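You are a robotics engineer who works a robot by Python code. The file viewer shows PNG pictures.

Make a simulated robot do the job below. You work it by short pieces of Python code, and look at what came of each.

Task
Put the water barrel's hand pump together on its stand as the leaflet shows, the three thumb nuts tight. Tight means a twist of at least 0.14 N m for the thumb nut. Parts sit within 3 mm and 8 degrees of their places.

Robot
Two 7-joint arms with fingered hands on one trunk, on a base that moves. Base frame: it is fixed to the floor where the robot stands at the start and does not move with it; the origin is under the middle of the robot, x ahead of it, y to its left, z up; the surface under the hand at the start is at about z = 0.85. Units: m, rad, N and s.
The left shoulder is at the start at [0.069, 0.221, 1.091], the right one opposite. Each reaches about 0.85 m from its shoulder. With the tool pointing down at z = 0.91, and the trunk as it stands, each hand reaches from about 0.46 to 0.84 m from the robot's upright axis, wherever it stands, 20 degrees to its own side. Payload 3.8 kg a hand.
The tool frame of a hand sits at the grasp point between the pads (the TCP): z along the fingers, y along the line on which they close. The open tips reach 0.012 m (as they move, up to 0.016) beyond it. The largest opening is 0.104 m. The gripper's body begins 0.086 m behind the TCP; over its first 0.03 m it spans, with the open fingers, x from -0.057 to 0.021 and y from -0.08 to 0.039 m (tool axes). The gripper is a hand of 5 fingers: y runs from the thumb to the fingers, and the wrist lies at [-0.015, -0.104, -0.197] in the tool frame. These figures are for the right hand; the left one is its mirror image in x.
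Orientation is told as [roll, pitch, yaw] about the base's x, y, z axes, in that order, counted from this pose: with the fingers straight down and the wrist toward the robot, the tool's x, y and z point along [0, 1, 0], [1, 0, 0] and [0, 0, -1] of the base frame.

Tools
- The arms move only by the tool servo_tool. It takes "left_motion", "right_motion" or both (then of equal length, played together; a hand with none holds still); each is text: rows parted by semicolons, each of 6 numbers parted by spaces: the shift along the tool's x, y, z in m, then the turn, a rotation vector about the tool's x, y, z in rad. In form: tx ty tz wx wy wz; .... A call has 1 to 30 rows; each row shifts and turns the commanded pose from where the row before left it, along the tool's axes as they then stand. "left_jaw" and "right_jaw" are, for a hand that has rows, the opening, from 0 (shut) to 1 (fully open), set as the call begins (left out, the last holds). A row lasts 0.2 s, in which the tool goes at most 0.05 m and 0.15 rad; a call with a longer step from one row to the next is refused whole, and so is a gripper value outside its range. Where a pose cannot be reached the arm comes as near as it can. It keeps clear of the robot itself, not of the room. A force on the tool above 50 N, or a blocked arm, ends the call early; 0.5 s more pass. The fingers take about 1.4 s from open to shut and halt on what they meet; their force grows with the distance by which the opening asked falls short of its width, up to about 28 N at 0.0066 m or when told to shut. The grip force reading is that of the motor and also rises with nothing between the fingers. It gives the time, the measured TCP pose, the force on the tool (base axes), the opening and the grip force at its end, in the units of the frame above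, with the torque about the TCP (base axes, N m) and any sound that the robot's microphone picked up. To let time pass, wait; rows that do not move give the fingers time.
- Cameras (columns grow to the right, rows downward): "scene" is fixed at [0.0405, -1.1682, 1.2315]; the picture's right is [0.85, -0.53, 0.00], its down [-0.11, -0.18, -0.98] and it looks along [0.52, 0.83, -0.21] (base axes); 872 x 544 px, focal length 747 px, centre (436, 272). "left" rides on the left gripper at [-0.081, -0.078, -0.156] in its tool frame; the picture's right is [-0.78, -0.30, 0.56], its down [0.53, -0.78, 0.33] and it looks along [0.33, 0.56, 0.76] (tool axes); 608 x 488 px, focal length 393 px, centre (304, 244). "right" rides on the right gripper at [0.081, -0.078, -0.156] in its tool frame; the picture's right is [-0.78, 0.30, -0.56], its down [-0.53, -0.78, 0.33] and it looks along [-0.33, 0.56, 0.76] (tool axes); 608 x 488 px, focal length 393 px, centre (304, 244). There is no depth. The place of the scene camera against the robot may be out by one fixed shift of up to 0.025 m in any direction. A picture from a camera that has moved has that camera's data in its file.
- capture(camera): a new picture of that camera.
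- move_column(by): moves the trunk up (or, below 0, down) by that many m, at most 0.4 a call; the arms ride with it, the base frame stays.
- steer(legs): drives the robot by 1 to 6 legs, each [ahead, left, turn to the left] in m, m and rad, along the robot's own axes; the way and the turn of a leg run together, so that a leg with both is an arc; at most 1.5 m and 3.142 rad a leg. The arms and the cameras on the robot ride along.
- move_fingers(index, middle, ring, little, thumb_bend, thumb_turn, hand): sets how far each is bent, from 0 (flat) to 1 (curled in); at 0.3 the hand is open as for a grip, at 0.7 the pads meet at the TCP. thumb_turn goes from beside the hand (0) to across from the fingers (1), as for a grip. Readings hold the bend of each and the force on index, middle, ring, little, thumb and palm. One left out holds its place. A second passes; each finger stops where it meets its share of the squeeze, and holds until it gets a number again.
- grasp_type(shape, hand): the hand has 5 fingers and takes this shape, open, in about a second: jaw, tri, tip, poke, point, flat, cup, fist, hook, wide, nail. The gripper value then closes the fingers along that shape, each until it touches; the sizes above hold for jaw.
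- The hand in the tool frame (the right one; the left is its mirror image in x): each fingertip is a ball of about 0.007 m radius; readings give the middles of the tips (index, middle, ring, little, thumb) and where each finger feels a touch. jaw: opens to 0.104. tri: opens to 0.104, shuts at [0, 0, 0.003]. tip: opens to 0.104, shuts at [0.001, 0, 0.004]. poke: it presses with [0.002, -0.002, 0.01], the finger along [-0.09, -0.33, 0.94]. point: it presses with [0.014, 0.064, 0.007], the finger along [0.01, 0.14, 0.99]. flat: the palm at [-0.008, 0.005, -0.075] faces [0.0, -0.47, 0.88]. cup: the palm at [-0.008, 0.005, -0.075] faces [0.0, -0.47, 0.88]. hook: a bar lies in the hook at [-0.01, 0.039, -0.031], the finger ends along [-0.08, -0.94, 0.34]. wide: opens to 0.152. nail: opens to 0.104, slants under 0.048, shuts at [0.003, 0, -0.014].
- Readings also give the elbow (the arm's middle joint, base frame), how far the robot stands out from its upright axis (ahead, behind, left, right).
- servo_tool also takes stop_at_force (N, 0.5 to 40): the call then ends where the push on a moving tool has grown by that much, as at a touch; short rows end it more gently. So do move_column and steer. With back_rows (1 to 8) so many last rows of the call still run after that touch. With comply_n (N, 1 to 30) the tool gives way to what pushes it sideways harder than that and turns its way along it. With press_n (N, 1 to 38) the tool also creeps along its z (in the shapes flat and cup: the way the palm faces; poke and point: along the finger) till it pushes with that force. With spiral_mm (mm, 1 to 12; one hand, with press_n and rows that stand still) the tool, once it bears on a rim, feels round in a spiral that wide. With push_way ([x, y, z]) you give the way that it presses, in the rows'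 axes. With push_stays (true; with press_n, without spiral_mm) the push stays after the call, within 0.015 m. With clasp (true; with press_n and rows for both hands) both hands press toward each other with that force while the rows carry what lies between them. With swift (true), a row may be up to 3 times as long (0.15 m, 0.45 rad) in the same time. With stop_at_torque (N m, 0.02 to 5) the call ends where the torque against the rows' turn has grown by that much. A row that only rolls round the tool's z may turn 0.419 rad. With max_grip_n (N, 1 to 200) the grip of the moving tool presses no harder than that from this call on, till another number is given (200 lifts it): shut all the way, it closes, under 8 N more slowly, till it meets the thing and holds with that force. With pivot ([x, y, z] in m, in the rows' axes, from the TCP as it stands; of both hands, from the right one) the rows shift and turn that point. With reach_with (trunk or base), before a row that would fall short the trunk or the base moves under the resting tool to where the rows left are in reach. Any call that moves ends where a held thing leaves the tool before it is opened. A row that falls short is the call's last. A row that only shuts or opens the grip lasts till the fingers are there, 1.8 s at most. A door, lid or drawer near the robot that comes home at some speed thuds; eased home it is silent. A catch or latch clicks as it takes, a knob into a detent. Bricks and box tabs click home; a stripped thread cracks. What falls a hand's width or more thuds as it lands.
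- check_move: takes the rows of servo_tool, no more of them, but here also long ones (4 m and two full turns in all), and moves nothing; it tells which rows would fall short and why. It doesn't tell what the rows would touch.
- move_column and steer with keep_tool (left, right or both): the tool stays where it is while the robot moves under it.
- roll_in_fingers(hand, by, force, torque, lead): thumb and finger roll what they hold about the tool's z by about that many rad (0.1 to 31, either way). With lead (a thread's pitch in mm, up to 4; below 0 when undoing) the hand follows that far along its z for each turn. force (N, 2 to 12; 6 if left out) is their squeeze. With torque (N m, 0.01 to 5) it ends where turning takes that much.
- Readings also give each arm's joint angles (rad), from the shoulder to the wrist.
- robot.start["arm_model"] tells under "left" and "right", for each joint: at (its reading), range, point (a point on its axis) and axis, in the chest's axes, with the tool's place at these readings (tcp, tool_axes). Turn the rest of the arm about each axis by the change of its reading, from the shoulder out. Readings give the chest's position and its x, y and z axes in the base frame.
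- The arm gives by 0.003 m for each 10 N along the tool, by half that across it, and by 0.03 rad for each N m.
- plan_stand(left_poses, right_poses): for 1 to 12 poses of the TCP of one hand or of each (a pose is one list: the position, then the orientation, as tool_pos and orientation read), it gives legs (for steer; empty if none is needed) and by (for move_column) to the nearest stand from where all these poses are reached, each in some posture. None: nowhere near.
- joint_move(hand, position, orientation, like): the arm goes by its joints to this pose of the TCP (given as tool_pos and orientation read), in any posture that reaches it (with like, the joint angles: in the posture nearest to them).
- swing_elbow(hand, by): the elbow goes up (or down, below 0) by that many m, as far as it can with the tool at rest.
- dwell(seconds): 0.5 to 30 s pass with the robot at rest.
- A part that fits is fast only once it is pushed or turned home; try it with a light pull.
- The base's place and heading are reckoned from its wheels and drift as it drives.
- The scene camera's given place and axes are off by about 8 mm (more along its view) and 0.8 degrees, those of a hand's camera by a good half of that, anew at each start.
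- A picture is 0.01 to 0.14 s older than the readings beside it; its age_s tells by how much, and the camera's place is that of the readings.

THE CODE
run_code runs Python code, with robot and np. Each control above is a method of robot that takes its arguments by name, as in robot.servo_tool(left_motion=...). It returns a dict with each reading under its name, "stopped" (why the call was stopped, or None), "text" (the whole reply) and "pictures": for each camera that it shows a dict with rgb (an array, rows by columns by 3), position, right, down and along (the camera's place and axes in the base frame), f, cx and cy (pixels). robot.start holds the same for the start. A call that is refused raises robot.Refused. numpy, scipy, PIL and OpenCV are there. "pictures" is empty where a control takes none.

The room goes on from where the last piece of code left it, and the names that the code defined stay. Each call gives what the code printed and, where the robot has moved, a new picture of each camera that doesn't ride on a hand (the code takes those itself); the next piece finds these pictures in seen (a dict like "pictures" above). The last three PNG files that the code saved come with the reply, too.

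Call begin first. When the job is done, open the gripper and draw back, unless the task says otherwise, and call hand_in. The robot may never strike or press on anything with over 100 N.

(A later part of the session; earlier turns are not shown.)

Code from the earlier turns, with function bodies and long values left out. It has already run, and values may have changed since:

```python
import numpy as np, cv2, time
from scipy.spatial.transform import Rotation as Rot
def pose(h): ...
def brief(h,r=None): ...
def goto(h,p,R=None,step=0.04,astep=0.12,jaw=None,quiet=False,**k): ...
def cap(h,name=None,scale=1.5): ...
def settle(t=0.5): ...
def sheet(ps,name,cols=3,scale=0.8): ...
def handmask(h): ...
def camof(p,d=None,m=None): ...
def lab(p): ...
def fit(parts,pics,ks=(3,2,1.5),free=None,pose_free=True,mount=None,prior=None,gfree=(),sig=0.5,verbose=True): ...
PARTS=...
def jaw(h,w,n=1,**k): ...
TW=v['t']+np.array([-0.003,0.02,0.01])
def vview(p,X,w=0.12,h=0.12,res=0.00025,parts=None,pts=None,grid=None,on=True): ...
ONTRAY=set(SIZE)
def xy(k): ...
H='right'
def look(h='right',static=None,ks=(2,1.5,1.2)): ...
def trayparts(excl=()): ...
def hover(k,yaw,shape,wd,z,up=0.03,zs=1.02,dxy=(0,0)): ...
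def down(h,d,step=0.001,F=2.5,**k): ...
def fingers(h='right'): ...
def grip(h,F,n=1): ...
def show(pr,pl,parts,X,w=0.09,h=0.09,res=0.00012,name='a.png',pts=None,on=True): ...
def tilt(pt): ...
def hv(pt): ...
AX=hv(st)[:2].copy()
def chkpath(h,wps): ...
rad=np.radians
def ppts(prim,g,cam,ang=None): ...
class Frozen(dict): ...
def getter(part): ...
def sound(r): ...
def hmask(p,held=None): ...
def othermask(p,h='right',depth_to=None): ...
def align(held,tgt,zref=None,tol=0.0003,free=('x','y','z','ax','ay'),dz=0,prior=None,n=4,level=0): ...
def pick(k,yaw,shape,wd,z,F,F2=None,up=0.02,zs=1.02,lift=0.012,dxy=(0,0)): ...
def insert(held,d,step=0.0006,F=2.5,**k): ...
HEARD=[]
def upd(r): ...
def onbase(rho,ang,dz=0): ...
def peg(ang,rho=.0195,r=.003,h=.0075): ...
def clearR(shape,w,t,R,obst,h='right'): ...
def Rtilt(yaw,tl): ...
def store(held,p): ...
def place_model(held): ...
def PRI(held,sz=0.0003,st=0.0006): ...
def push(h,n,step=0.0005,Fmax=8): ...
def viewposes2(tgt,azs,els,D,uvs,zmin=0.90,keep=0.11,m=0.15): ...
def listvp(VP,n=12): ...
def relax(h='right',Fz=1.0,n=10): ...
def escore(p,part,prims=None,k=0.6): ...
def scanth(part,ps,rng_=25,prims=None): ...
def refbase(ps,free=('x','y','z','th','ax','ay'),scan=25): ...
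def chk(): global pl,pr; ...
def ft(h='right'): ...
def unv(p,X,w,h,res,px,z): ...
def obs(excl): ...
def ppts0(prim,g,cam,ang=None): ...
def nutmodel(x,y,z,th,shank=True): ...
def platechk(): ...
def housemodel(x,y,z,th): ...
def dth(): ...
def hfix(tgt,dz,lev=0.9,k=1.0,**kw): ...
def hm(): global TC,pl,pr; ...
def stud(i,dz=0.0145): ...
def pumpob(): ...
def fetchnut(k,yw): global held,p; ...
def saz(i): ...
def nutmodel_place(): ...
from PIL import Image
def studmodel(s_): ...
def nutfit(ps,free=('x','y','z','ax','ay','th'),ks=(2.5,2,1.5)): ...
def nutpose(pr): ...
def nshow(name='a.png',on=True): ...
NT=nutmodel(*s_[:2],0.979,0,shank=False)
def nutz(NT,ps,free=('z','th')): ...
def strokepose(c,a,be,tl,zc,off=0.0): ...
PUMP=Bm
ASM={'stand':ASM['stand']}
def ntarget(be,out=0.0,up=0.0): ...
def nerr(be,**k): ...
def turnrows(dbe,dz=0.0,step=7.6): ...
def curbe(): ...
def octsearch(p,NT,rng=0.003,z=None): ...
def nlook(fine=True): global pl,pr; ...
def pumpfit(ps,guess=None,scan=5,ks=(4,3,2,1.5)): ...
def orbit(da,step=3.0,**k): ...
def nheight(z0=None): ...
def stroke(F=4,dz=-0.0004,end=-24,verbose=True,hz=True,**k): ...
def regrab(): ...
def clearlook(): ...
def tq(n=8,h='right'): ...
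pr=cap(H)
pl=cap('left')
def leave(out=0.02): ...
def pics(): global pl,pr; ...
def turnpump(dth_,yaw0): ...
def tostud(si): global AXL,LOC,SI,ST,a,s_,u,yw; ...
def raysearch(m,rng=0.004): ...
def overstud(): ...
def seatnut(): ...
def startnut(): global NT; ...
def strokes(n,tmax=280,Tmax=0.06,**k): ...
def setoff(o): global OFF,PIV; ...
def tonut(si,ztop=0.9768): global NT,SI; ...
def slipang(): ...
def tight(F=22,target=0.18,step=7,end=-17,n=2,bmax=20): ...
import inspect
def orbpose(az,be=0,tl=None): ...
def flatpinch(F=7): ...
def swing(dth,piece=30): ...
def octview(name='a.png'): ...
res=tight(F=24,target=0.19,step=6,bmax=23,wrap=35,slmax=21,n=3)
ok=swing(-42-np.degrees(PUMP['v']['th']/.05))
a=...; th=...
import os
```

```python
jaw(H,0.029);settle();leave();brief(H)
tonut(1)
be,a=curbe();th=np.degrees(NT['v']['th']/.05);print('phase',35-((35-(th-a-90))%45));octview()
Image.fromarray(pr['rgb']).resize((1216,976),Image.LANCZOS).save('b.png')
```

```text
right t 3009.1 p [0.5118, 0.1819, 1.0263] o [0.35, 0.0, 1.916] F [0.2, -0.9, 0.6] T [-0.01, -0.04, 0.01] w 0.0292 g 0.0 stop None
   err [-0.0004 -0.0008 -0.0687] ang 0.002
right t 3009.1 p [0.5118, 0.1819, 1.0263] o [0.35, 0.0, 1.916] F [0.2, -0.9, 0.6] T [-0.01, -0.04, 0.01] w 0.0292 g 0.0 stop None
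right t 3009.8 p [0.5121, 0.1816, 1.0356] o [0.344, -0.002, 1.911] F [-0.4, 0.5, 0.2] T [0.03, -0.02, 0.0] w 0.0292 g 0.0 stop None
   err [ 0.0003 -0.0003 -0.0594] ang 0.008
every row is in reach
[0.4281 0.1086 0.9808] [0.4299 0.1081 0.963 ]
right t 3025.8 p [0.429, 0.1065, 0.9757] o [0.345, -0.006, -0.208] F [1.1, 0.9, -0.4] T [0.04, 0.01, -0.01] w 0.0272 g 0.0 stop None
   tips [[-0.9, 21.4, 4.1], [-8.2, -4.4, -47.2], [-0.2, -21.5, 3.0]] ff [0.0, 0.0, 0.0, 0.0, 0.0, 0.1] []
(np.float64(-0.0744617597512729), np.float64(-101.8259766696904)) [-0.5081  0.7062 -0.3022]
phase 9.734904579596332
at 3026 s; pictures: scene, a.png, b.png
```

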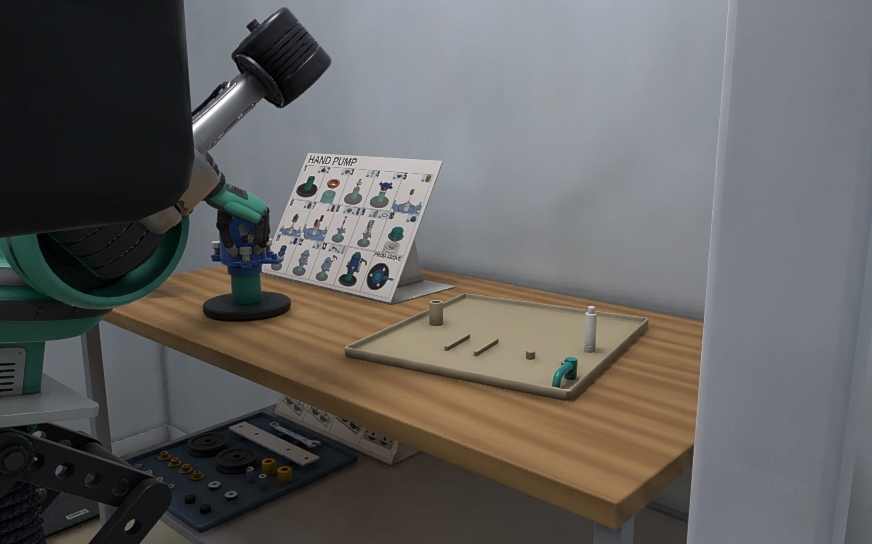

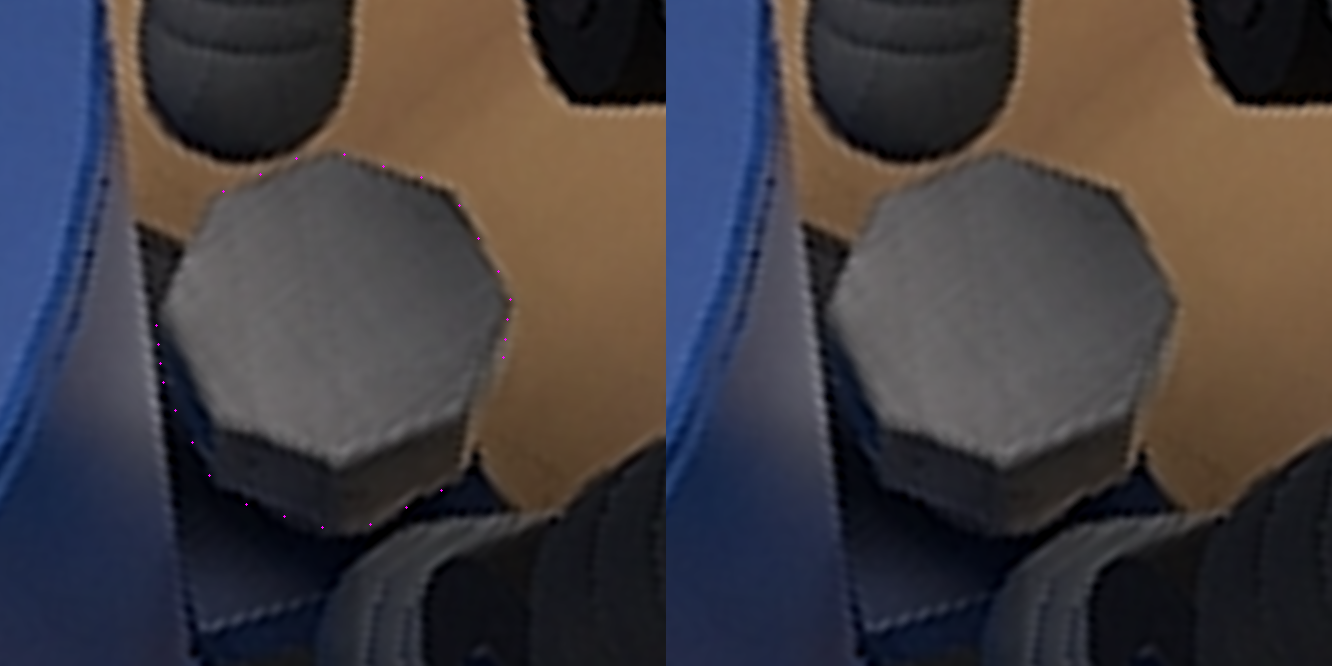

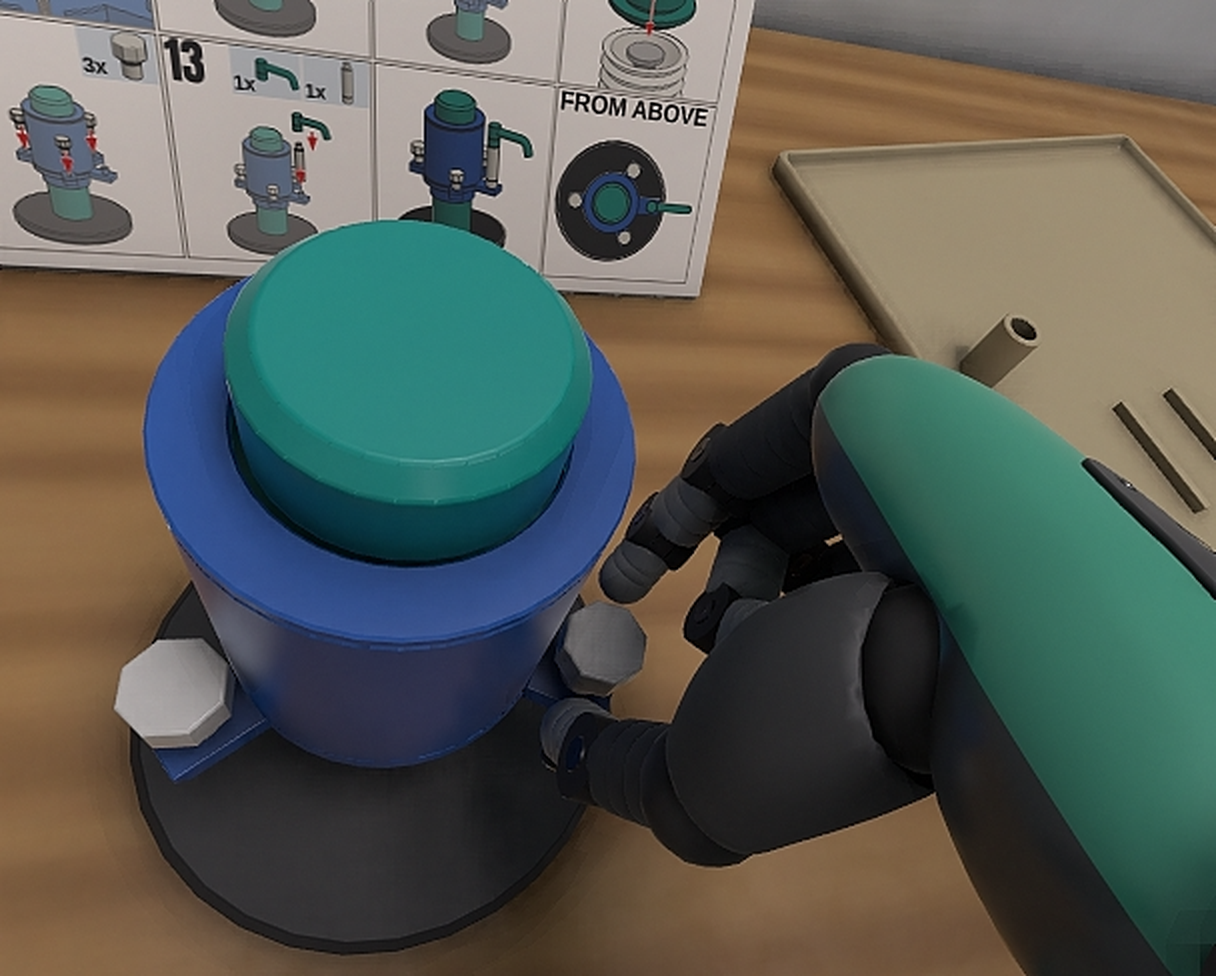

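```python
flatpinch()
ok=swing(-5-np.degrees(PUMP['v']['th']/.05));print(ok)
jaw(H,0.029);settle();leave();brief(H)
pumpfit(pics(),scan=5)
show(pr,pl,{'p':PUMP},np.array([*AX[:2],0.98])+[0.02,0,0],w=0.19,h=0.17,res=0.00028,name='b.png')
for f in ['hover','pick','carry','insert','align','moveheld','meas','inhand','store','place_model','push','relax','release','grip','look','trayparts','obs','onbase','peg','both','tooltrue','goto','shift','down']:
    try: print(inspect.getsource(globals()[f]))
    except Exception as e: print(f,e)
print(PARTS['riser'],PARTS['spout'])
```

```text
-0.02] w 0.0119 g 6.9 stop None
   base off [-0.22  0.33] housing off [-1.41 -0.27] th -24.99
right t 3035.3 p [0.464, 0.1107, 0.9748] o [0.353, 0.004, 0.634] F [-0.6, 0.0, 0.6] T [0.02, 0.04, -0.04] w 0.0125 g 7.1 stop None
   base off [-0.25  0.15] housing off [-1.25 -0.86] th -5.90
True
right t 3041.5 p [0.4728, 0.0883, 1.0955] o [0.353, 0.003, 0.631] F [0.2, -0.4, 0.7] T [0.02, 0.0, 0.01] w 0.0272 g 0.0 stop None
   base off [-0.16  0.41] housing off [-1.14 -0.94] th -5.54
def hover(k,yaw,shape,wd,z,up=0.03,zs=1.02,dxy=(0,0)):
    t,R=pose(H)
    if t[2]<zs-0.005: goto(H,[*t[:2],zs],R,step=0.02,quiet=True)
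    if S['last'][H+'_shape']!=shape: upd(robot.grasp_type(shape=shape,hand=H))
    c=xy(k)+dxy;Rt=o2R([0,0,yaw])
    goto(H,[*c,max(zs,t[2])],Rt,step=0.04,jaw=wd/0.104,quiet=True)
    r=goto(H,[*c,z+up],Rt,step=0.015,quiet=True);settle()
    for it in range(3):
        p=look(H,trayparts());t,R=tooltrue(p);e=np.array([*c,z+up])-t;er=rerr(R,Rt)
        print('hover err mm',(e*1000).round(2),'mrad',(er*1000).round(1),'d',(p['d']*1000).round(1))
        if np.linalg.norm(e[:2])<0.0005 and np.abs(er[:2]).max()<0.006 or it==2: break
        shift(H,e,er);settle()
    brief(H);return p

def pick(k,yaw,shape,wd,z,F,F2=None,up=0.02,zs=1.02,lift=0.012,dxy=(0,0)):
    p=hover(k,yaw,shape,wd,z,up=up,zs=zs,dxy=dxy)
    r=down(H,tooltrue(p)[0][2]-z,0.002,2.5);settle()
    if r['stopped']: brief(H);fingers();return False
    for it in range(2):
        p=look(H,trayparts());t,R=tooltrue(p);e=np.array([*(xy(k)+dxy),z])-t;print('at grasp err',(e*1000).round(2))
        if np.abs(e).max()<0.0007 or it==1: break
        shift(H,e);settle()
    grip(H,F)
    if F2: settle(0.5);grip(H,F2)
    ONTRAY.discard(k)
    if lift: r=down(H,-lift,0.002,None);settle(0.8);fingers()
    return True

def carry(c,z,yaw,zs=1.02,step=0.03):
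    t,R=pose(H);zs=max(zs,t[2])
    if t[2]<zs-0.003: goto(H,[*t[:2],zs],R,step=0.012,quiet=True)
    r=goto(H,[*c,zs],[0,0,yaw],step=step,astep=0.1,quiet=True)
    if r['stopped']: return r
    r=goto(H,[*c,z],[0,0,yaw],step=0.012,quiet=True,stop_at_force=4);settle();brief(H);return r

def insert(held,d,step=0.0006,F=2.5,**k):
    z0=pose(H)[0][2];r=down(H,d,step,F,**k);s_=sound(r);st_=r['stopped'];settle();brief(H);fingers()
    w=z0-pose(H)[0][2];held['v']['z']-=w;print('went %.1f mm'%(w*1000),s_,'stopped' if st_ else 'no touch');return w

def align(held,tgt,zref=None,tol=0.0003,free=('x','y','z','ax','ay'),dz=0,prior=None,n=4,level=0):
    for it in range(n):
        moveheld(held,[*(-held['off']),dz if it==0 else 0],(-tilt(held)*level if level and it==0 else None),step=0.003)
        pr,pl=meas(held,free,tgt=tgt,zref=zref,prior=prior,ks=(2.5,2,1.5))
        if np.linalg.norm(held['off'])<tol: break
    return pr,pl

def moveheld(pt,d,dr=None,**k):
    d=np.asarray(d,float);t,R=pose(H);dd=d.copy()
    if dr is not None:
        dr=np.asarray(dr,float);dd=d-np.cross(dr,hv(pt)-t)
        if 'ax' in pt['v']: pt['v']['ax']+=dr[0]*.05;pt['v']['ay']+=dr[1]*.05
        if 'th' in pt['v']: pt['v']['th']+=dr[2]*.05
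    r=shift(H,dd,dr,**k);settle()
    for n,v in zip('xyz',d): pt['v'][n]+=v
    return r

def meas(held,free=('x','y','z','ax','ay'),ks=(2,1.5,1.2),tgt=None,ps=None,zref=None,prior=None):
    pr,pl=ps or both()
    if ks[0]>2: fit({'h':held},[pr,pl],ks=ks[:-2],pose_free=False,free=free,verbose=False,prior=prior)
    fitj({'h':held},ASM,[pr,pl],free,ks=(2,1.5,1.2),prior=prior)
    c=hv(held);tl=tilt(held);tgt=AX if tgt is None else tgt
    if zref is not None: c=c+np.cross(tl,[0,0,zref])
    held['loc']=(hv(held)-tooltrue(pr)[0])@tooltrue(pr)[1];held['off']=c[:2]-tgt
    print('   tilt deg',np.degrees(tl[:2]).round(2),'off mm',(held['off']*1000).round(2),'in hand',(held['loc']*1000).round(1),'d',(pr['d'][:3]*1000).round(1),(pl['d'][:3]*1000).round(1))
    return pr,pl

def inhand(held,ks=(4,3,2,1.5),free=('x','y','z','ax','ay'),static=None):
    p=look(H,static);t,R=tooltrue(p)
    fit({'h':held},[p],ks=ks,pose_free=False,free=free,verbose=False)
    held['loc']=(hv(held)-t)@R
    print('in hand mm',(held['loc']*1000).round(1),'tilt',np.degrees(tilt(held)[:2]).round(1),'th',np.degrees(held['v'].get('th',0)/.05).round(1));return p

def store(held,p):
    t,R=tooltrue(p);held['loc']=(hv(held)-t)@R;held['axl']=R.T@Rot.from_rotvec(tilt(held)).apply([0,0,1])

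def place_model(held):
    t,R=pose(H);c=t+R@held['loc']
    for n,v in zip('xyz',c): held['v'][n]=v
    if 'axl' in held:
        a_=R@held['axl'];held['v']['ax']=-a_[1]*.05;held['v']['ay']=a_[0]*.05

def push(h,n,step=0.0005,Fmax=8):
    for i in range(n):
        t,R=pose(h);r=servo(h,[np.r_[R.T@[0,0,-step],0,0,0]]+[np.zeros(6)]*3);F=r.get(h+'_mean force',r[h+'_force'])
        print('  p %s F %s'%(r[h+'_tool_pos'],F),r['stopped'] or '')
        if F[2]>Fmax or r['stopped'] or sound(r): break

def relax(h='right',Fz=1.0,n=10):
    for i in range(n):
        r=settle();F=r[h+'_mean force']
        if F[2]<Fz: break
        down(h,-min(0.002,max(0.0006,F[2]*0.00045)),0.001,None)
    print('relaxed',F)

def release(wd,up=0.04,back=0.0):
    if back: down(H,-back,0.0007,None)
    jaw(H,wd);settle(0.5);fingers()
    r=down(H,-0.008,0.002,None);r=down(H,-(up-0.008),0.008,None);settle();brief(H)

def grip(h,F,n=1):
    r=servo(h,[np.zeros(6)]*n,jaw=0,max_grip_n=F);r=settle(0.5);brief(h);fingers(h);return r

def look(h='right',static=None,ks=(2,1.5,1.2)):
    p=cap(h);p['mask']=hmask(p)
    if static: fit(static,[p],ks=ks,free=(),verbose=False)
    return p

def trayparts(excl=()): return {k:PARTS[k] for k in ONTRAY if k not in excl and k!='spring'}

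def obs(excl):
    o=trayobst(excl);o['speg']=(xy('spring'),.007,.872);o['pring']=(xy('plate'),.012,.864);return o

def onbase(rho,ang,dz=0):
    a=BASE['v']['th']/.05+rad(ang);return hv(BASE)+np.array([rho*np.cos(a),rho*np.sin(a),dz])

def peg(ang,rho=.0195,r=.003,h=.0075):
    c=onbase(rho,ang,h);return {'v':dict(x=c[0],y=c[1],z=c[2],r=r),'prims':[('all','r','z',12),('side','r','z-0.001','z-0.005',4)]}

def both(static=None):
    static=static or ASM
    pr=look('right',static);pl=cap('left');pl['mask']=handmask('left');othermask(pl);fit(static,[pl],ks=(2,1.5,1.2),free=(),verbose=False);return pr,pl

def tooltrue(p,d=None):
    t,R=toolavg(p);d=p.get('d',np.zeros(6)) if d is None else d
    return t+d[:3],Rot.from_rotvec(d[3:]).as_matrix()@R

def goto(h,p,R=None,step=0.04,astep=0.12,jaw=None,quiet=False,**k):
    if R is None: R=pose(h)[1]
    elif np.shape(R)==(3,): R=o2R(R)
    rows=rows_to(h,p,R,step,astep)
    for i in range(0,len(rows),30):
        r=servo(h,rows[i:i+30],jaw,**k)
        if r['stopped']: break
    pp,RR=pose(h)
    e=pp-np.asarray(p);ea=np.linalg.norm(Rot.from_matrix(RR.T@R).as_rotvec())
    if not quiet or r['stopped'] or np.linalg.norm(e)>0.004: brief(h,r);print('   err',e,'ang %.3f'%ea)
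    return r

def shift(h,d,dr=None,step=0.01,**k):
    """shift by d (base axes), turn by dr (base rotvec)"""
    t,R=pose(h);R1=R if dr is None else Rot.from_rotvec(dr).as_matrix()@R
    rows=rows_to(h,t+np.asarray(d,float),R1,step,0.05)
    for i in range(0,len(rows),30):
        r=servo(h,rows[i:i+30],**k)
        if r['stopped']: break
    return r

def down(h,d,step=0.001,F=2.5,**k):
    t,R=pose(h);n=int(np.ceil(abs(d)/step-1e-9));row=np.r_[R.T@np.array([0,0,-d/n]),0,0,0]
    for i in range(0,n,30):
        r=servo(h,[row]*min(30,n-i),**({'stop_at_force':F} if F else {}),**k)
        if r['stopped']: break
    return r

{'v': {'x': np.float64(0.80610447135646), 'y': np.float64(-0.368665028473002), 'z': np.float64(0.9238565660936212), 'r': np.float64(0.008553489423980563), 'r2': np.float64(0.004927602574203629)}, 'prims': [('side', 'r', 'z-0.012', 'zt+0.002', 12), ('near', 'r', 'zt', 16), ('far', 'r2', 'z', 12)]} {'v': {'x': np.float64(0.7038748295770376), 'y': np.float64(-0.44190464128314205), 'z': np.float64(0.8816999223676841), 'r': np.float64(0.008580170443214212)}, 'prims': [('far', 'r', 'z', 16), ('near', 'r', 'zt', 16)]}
at 3041 s; pictures: scene, b.png
```

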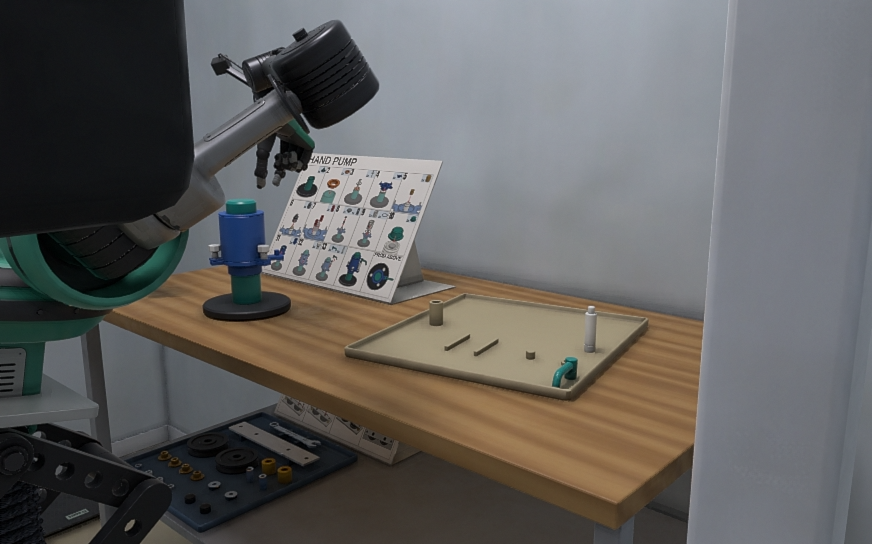

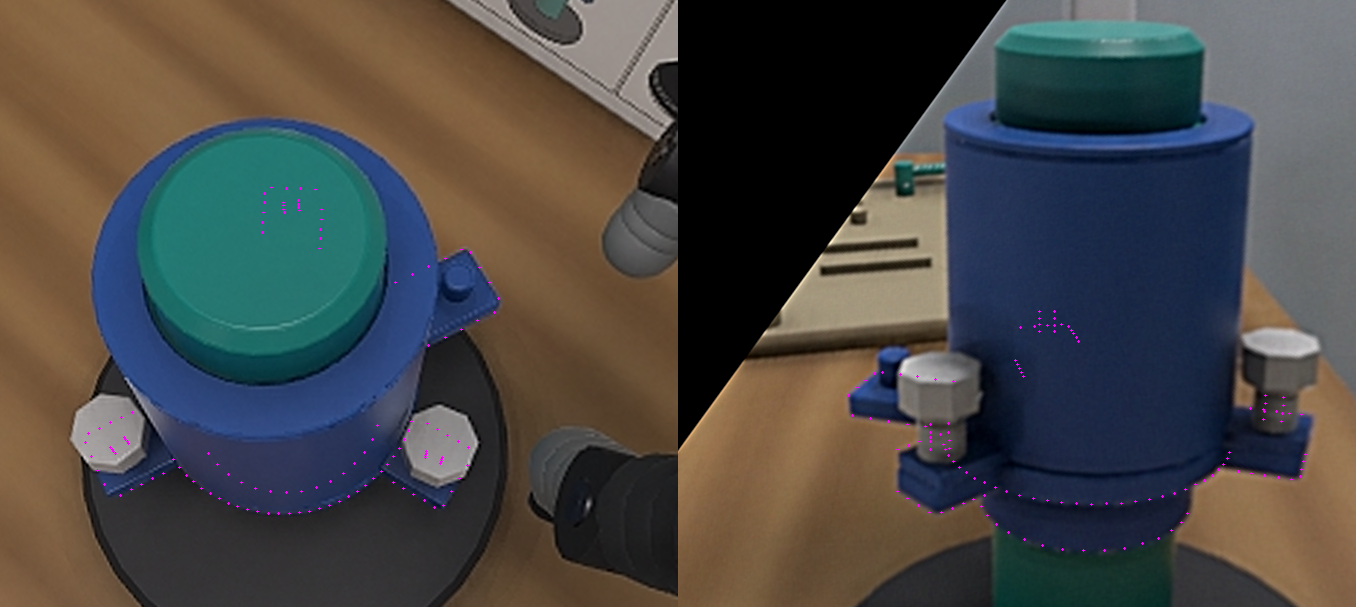

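```python
cam=camof(pl);print(cam[0],pl['along'],pl['right'],pl['down'],pose('left')[0],TW)
tl_,Rl=pose('left');cl=np.array(pl['position']);Rc=np.c_[pl['right'],pl['down'],pl['along']]
def leftpose(dpos,dyaw,dpitch=0):
    Q=Rot.from_rotvec([0,0,rad(dyaw)]).as_matrix()
    hx=Q@np.cross(pl['along'],[0,0,1]);hx/=np.linalg.norm(hx);Q=Rot.from_rotvec(hx*rad(dpitch)).as_matrix()@Q
    c=cl+dpos;return c+Q@(tl_-cl),Q@Rl,c,Q@Rc
pts={'peg':onbase(.06,0,.005),'rtop':onbase(.06,0,.07),'stop':onbase(.06,0,.10),'sp':onbase(.115,0,.08),'stand':np.r_[AX+[0.07,0],0.86],'stand2':np.r_[AX+[-0.07,0],0.86],'but':np.r_[AX+[-0.03,0],1.055]}
for dpos,dy,dp in [([0,0,0],0,0),([0.05,0,0],0,0),([0.06,0,0],-3,5),([0.07,0.0,0.0],-6,5),([0.07,0.02,0.0],-5,5)]:
    T_,R_,c,Rc_=leftpose(np.array(dpos),dy,dp)
    print(dpos,dy,dp,T_,{k:tuple(np.round(((v-c)@Rc_)[:2]/((v-c)@Rc_)[2]*393+[304,244]).astype(int).tolist()) for k,v in pts.items()},chkpath('left',[(T_,R_)]))
Image.fromarray(pl['rgb']).save('a.png')
```

```text
[0.3921 0.4518 1.0849] [-0.1617 -0.7726 -0.614 ] [ 0.8708 -0.4044  0.2795] [-0.4643 -0.4894  0.7381] [0.3472 0.2835 0.9948] [0.3458 0.2832 0.993 ]
[0, 0, 0] 0 0 [0.3472 0.2835 0.9948] {'peg': (544, 239), 'rtop': (610, 314), 'stop': (649, 357), 'sp': (710, 291), 'stand': (485, 152), 'stand2': (343, 228), 'but': (511, 426)} every row is in reach
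[0.05, 0, 0] 0 0 [0.3972 0.2835 0.9948] {'peg': (480, 270), 'rtop': (535, 347), 'stop': (566, 391), 'sp': (628, 327), 'stand': (432, 180), 'stand2': (296, 253), 'but': (434, 457)} every row is in reach
[0.06, 0, 0] -3 5 [0.3969 0.2791 1.0099] {'peg': (472, 233), 'rtop': (523, 307), 'stop': (551, 348), 'sp': (615, 285), 'stand': (426, 142), 'stand2': (290, 220), 'but': (424, 412)} every row is in reach
[0.07, 0.0, 0.0] -6 5 [0.3982 0.2823 1.0099] {'peg': (478, 228), 'rtop': (531, 303), 'stop': (560, 344), 'sp': (626, 279), 'stand': (431, 137), 'stand2': (297, 219), 'but': (432, 410)} every row is in reach
[0.07, 0.02, 0.0] -5 5 [0.4011 0.3012 1.0099] {'peg': (474, 242), 'rtop': (523, 313), 'stop': (550, 353), 'sp': (611, 292), 'stand': (430, 154), 'stand2': (301, 230), 'but': (430, 414)} every row is in reach
at 3041 s; pictures: scene, a.png
```

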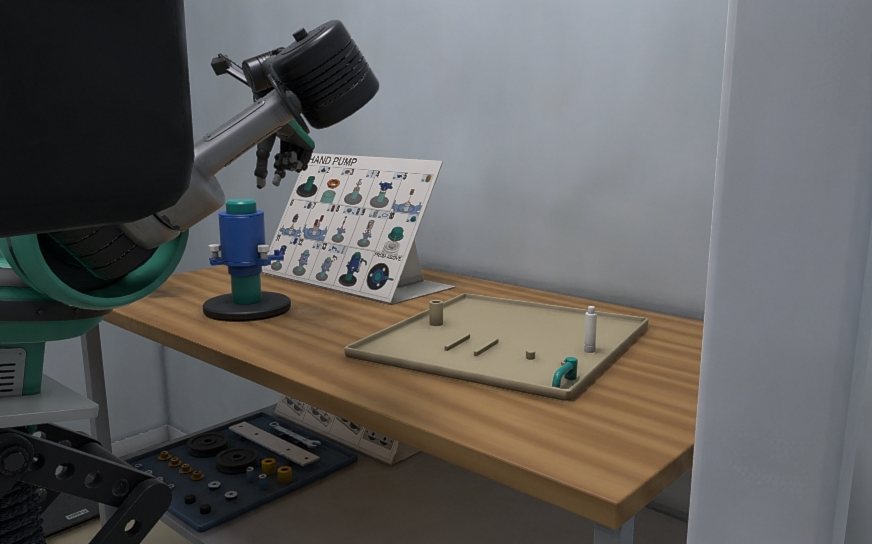

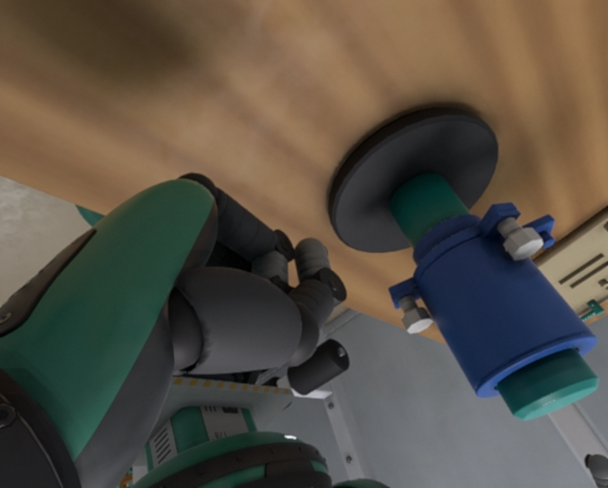

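```python
T_,R_,c,Rc_=leftpose(np.array([0.075,0.02,0.0]),-3,5);TW2,RW2=T_,R_
r=goto('left',T_,R_,step=0.015,astep=0.05,stop_at_force=5);settle()
pr=cap(H);pr['mask']=hmask(pr);pl=cap('left');pl['mask']=handmask('left');othermask(pl)
pl['d']=np.zeros(6);fit({'s':ASM['stand']},[pl],ks=(4,3,2,1.5),free=(),verbose=True)
pumpfit([pr,pl],scan=3)
c=onbase(.06,0,0.009);PEG={'v':dict(x=c[0],y=c[1],z=c[2],r=0.0049),'prims':[('far','r','z',12),('side','r','z-0.001','z-0.006',4)]}
show(pr,pl,{'p':PEG},c,w=0.05,h=0.05,res=0.00008,name='a.png')
show(pr,pl,{'p':PUMP,'s':ASM['stand']},np.array([*AX[:2],0.96])+[0.02,0,0],w=0.22,h=0.25,res=0.0004,name='b.png')
```

```text
left t 3044.6 p [0.4116, 0.2993, 1.0082] o [2.234, 1.562, -2.324] F [-0.4, -0.1, -0.6] T [0.02, -0.02, -0.01] w 0.0959 g 0.0 stop None
   err [-0.0003  0.0002 -0.0017] ang 0.006
s        x=442.4 y=157.6 z=933.1 r=26.9 ri=21.9 R=79.5 zf=864.2 zb=851.0 zn=868.4 Rb=79.8 | n 29 med 0.25
   base off [-0.28  0.29] housing off [-1.24 -0.9 ] th -5.53
at 3045 s; pictures: scene, a.png, b.png
```

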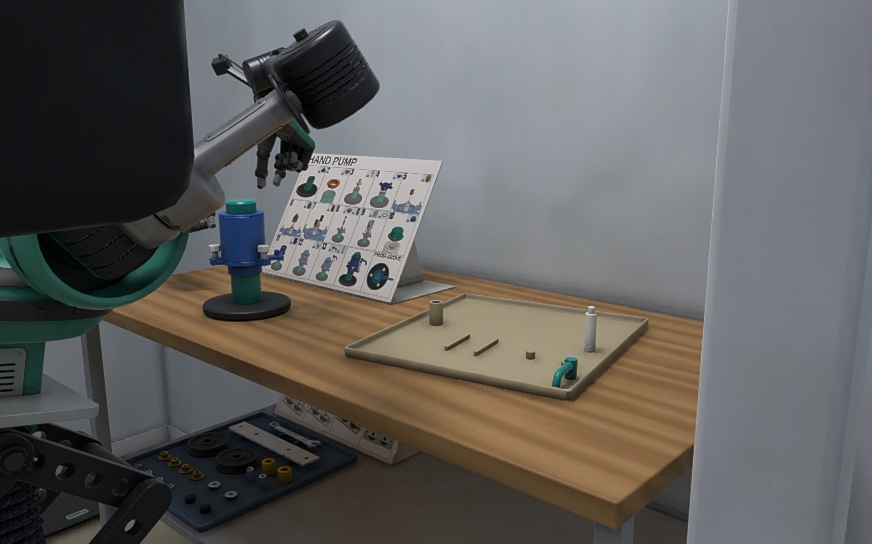

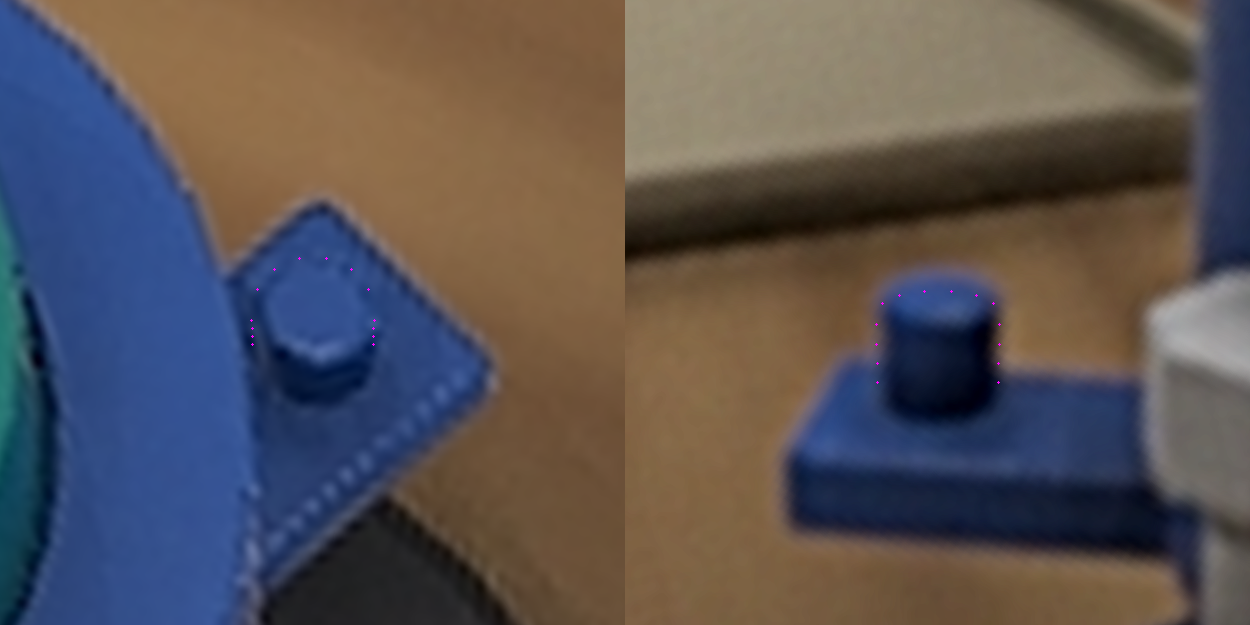

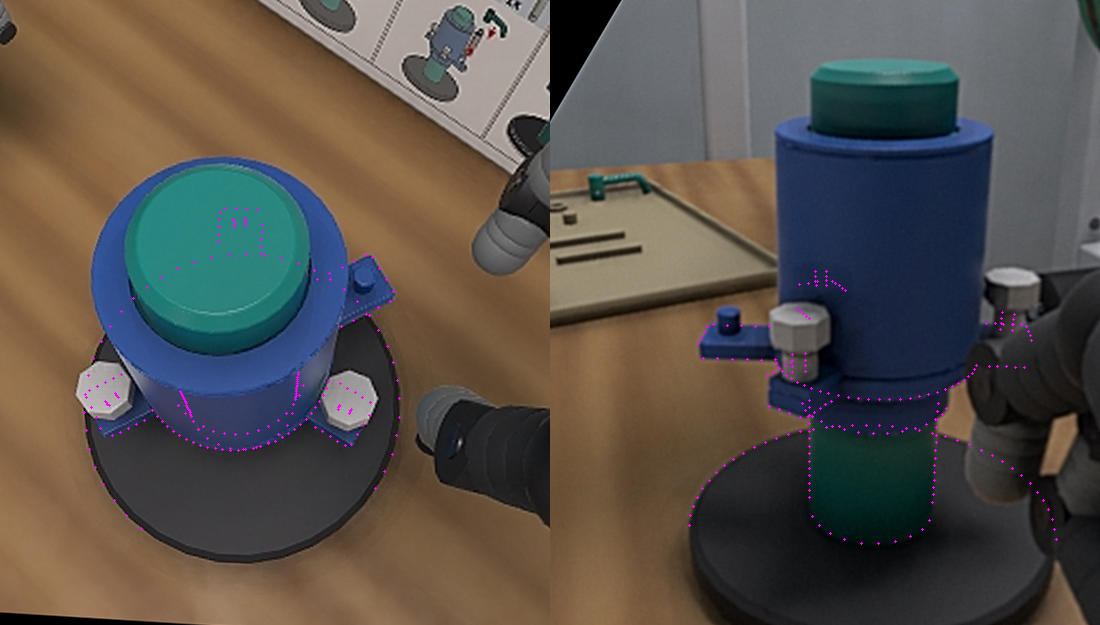

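```python
PEG['v'].update(z=PEG['v']['z']+0.0017,r=0.0046);PEG['prims']=[('far','r','z',12),('side','r','z-0.002','z-0.006',4)]
fit({'s':PEG},[pr,pl],ks=(2,1.5,1.2),pose_free=False,free=('x','y','z','r'),verbose=2);print((hv(PEG)-onbase(.06,0,0))*1000)
PEGD=hv(PEG)-onbase(.06,0,0)
print(ONTRAY)
yw=0.6
print(chkpath(H,[([0.58,-0.12,1.09],[0,0,yw]),([*xy('riser'),1.02],[0,0,yw]),([*xy('riser'),0.903],[0,0,yw])]))
goto(H,[0.58,-0.12,1.09],[0,0,yw],step=0.035,quiet=True)
p=hover('riser',yw,'tip',0.034,0.905,up=0.04,zs=1.02)
sheet([vview(p,np.r_[xy('riser'),0.89],0.06,0.1,0.00012,{'r':PARTS['riser']}),vview(p,np.r_[xy('riser'),0.89],0.06,0.1,0.00012,{})],'a.png',2,1)
Image.fromarray(p['rgb']).save('b.png')
```

```text
s        x=501.6(0.1) y=152.8(0.3) z=959.6(0.3) r=4.6(0.1) | n 24 med 0.13
[-0.2723  0.6658 11.0815]
{'riser', 'spout'}
every row is in reach
hover err mm [-2.05 -0.6  -0.4 ] mrad [ 0.8  1.6 -1.9] d [ 0.4  0.6  0.1  0.1 -0.2 -0. ]
hover err mm [-0.46 -0.29  0.93] mrad [ 1.4  2.3 -1.2] d [ 0.2 -0.4  0.3 -0.1  0.   0. ]
hover err mm [-0.19  0.37 -0.59] mrad [-4.1 -7.   7.7] d [ 0.4  0.   0.2 -0.1 -0.1 -0. ]
right t 3054.5 p [0.8056, -0.3696, 0.9454] o [0.007, 0.003, 0.592] F [-1.1, 0.1, 0.0] T [0.0, -0.02, -0.01] w 0.0304 g 0.1 stop None
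at 3055 s; pictures: scene, a.png, b.png
```

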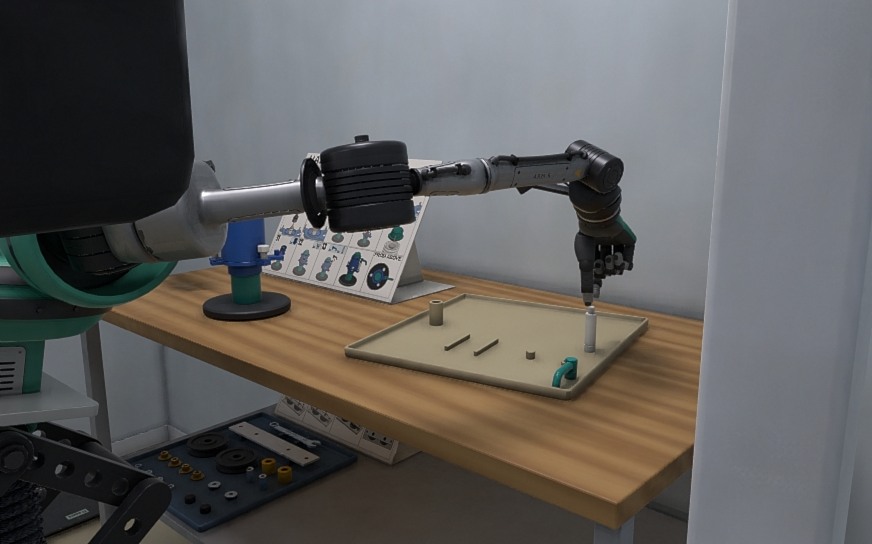

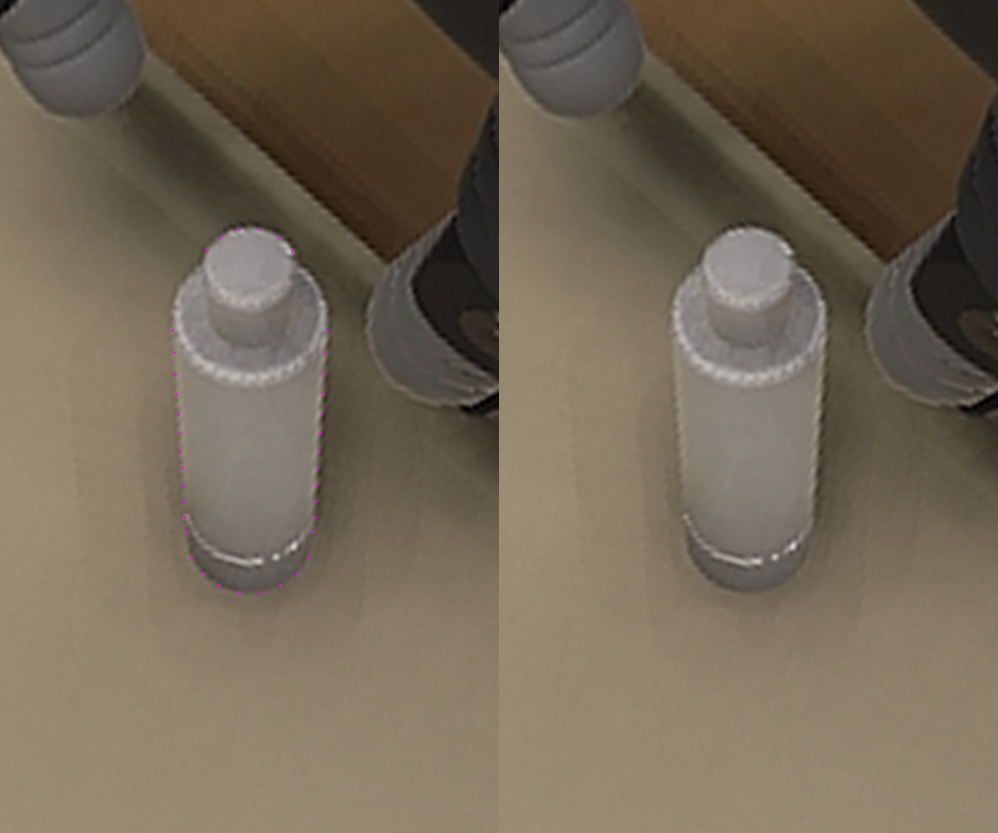

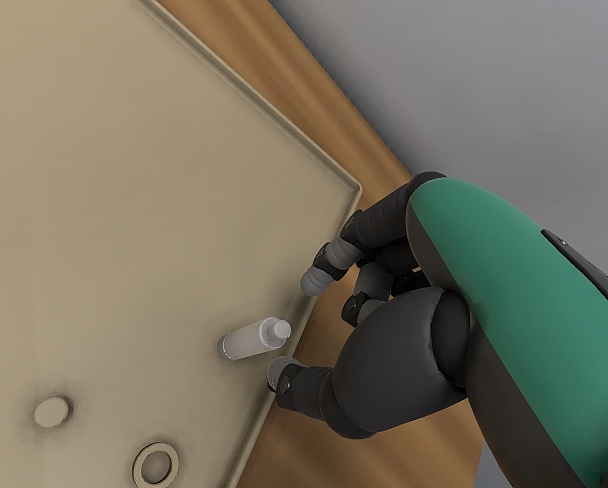

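```python
dxy=0.0008*np.array([np.cos(yw),np.sin(yw)])
ok=pick('riser',yw,'tip',0.029,0.909,4,F2=7,up=0.03,zs=0.93,lift=0.006,dxy=dxy);print(ok)
def risermodel(x,y,z):
    return {'v':dict(x=x,y=y,z=z,ax=0.0,ay=0.0,r=0.00855,r2=0.00493,L=0.0684),'prims':[('side','r','z-0.012','z-L+0.002',14),('near','r','z-L',16),('far','r2','z',12)]}
if ok:
    p=look(H,trayparts());held=risermodel(*xy('riser'),0.9239+0.006)
    fit({'h':held},[p],ks=(3,2,1.5),pose_free=False,free=('x','y','ax','ay'),verbose=2);store(held,p);print(held['loc']*1000,np.degrees(tilt(held)));brief(H)
    sheet([vview(p,np.r_[xy('riser'),0.895],0.06,0.1,0.00012,{'r':held}),vview(p,np.r_[xy('riser'),0.895],0.06,0.1,0.00012,{})],'a.png',2,1)
```

```text
hover err mm [-0.66  0.18 -1.17] mrad [ 1.9  0.8 -1.6] d [ 0.4  0.5  0.1  0.1 -0.2 -0. ]
hover err mm [-0.28 -0.26 -0.54] mrad [-5.1  6.5 -0.6] d [ 0.5 -0.1  0.1 -0.1 -0.2  0. ]
hover err mm [ 0.94  0.06 -0.54] mrad [ 1.1  0.6 -2.5] d [-0.4 -0.  -0.3 -0.1  0.  -0. ]
right t 3058.4 p [0.806, -0.3689, 0.9396] o [-0.001, 0.001, 0.602] F [-0.5, 0.0, 0.7] T [-0.01, -0.01, -0.01] w 0.0265 g 0.1 stop None
at grasp err [0.09 0.16 0.58]
right t 3064.2 p [0.8064, -0.3692, 0.9086] o [-0.003, -0.001, 0.601] F [1.0, 0.1, -0.1] T [-0.01, 0.0, -0.03] w 0.0111 g 4.4 stop None
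   tips [[0.8, 11.2, 4.4], [-8.9, -4.2, -54.2], [-0.2, -16.2, 3.4]] ff [5.1, 0.0, 0.0, 0.0, 5.0, 0.1] [('right_touch', [[0.0011, 0.006, 0.0038], None, None, None, [0.0009, -0.0102, 0.0028]])]
right t 3065.9 p [0.8064, -0.3691, 0.9086] o [-0.002, -0.001, 0.602] F [-0.7, -0.4, -0.7] T [0.02, 0.01, -0.01] w 0.0107 g 6.1 stop None
   tips [[0.8, 11.2, 4.4], [-8.1, -2.8, -57.9], [-0.2, -16.2, 3.4]] ff [7.1, 0.0, 0.0, 0.0, 7.2, 0.0] [('right_touch', [[0.0001, 0.0057, 0.004], None, None, None, [0.0009, -0.0102, 0.0034]])]
   tips [[0.8, 11.2, 4.4], [-8.1, -2.8, -57.9], [-0.2, -16.2, 3.4]] ff [7.2, 0.1, 0.1, 0.0, 7.2, 0.0] [('right_touch', [[-0.0005, 0.0063, 0.0036], None, None, None, [0.001, -0.0104, 0.0037]])]
True
h        x=803.6(0.2) y=-369.5(0.1) z=929.9 ax=0.6(0.1) ay=-1.0(0.2) r=8.6 r2=4.9 L=68.4 | n 31 med 0.09
[  0.0515  -2.7256 -16.1223] [ 0.7303 -1.1175  0.    ]
right t 3067.5 p [0.8051, -0.3679, 0.9135] o [-0.003, 0.001, 0.603] F [0.1, -0.1, 0.4] T [0.0, 0.01, 0.02] w 0.0107 g 7.4 stop None
at 3068 s; pictures: scene, a.png
```

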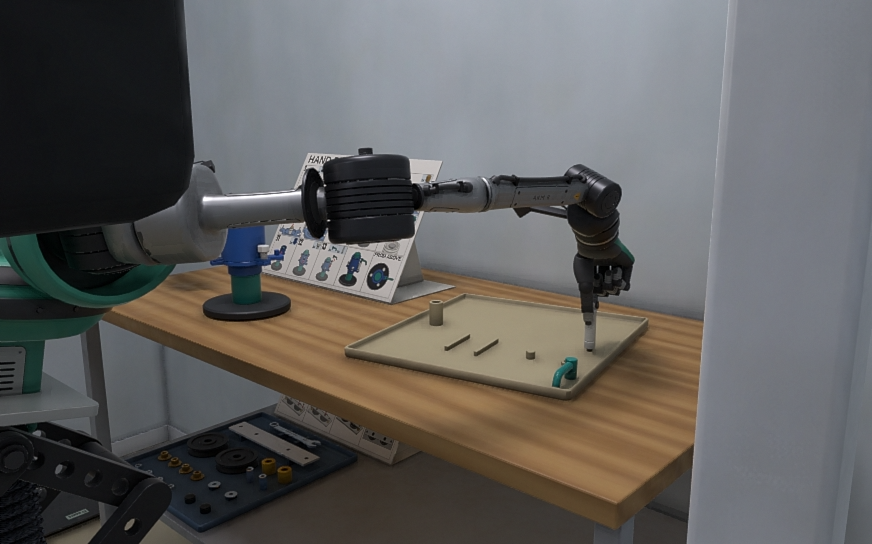

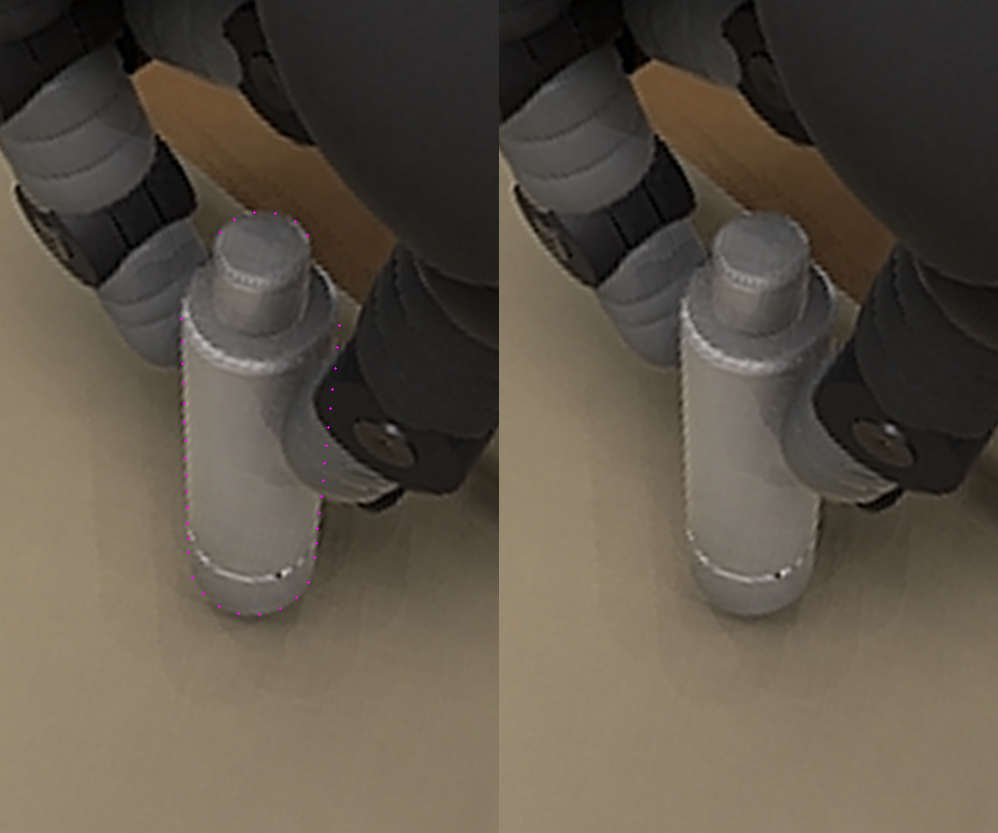

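```python
r=down(H,-0.016,0.002,None);settle();brief(H);grip(H,9)
t,R=pose(H);goto(H,[*t[:2],1.02],R,step=0.012,quiet=True)
goto(H,[0.60,-0.05,1.09],[0,0,1.1],step=0.025,quiet=True)
ao=PUMP['v']['th']/.05;uo=np.array([np.cos(ao),np.sin(ao)]);yw=ao+rad(95)
goto(H,[*(hv(PEG)[:2]+0.015*uo),1.09],[0,0,yw],step=0.02,quiet=True)
r=goto(H,[*(hv(PEG)[:2]+0.015*uo),1.03],[0,0,yw],step=0.006,quiet=True,stop_at_force=2.5);settle();brief(H);fingers()
place_model(held);pumpfit(pics(),scan=3)
def pegfit(ps=None):
    c=onbase(.06,0,0)+PEGD;PEG['v'].update(x=c[0],y=c[1],z=c[2])
    fit({'s':PEG},ps or [pr,pl],ks=(2,1.5,1.2),pose_free=False,free=('x','y'),verbose=2,prior={('s','x'):(c[0],0.0005),('s','y'):(c[1],0.0005)})
def riserfit(ks=(3,2,1.5),free=('x','y','z','ax','ay')):
    fit({'h':held},[pr,pl],ks=ks,pose_free=False,free=free,verbose=2);store(held,pr)
    held['bot']=hv(held)+Rot.from_rotvec(tilt(held)).apply([0,0,-held['v']['L']]);held['off']=held['bot'][:2]-hv(PEG)[:2]
    print('   in hand',(held['loc']*1000).round(1),'tilt',np.degrees(tilt(held)[:2]).round(1),'bottom-peg',((held['bot']-hv(PEG))*1000).round(2))
pegfit();riserfit()
show(pr,pl,{'h':held,'s':PEG},np.r_[hv(PEG)[:2]+0.008*uo,1.0],w=0.07,h=0.12,res=0.00013,name='a.png')
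```

```text
right t 3070.1 p [0.8054, -0.3684, 0.9309] o [0.0, 0.0, 0.599] F [-0.4, -0.3, 0.1] T [0.04, 0.01, 0.01] w 0.0107 g 6.8 stop None
right t 3071.2 p [0.8054, -0.3684, 0.9309] o [-0.003, 0.001, 0.604] F [0.0, 0.5, -1.0] T [-0.02, -0.02, -0.02] w 0.007 g 9.1 stop None
   tips [[0.8, 12.2, 5.7], [-8.1, -2.8, -57.9], [0.0, -15.0, 2.1]] ff [9.0, 0.0, 0.0, 0.0, 9.0, 0.0] [('right_touch', [[-0.0002, 0.0072, 0.0048], None, None, None, [0.0011, -0.0091, 0.0024]])]
right t 3083.0 p [0.5173, 0.1496, 1.0305] o [0.003, -0.006, 1.558] F [-0.9, -0.1, -0.2] T [0.0, 0.03, 0.01] w 0.0099 g 8.7 stop None
   tips [[1.1, 11.0, 3.6], [-8.1, -2.8, -57.9], [0.3, -15.1, 3.4]] ff [9.1, 0.1, 0.0, 0.1, 9.2, 0.0] [('right_touch', [[0.0007, 0.0069, 0.004], None, None, None, [0.001, -0.0106, 0.0031]])]
   base off [-0.41  0.35] housing off [-1.08 -0.86] th -4.60
s        x=501.7(0.1) y=153.7(0.2) z=959.6 r=4.6 | n 20 med 0.28
h        x=516.7(0.2) y=147.8(0.2) z=1047.9(0.2) ax=0.4(0.2) ay=-0.5(0.2) r=8.6 r2=4.9 L=68.4 | n 63 med 0.45
   in hand [  0.7  -2.5 -16.4] tilt [ 0.5 -0.6] bottom-peg [15.78 -5.32 19.89]
at 3083 s; pictures: scene, a.png
```

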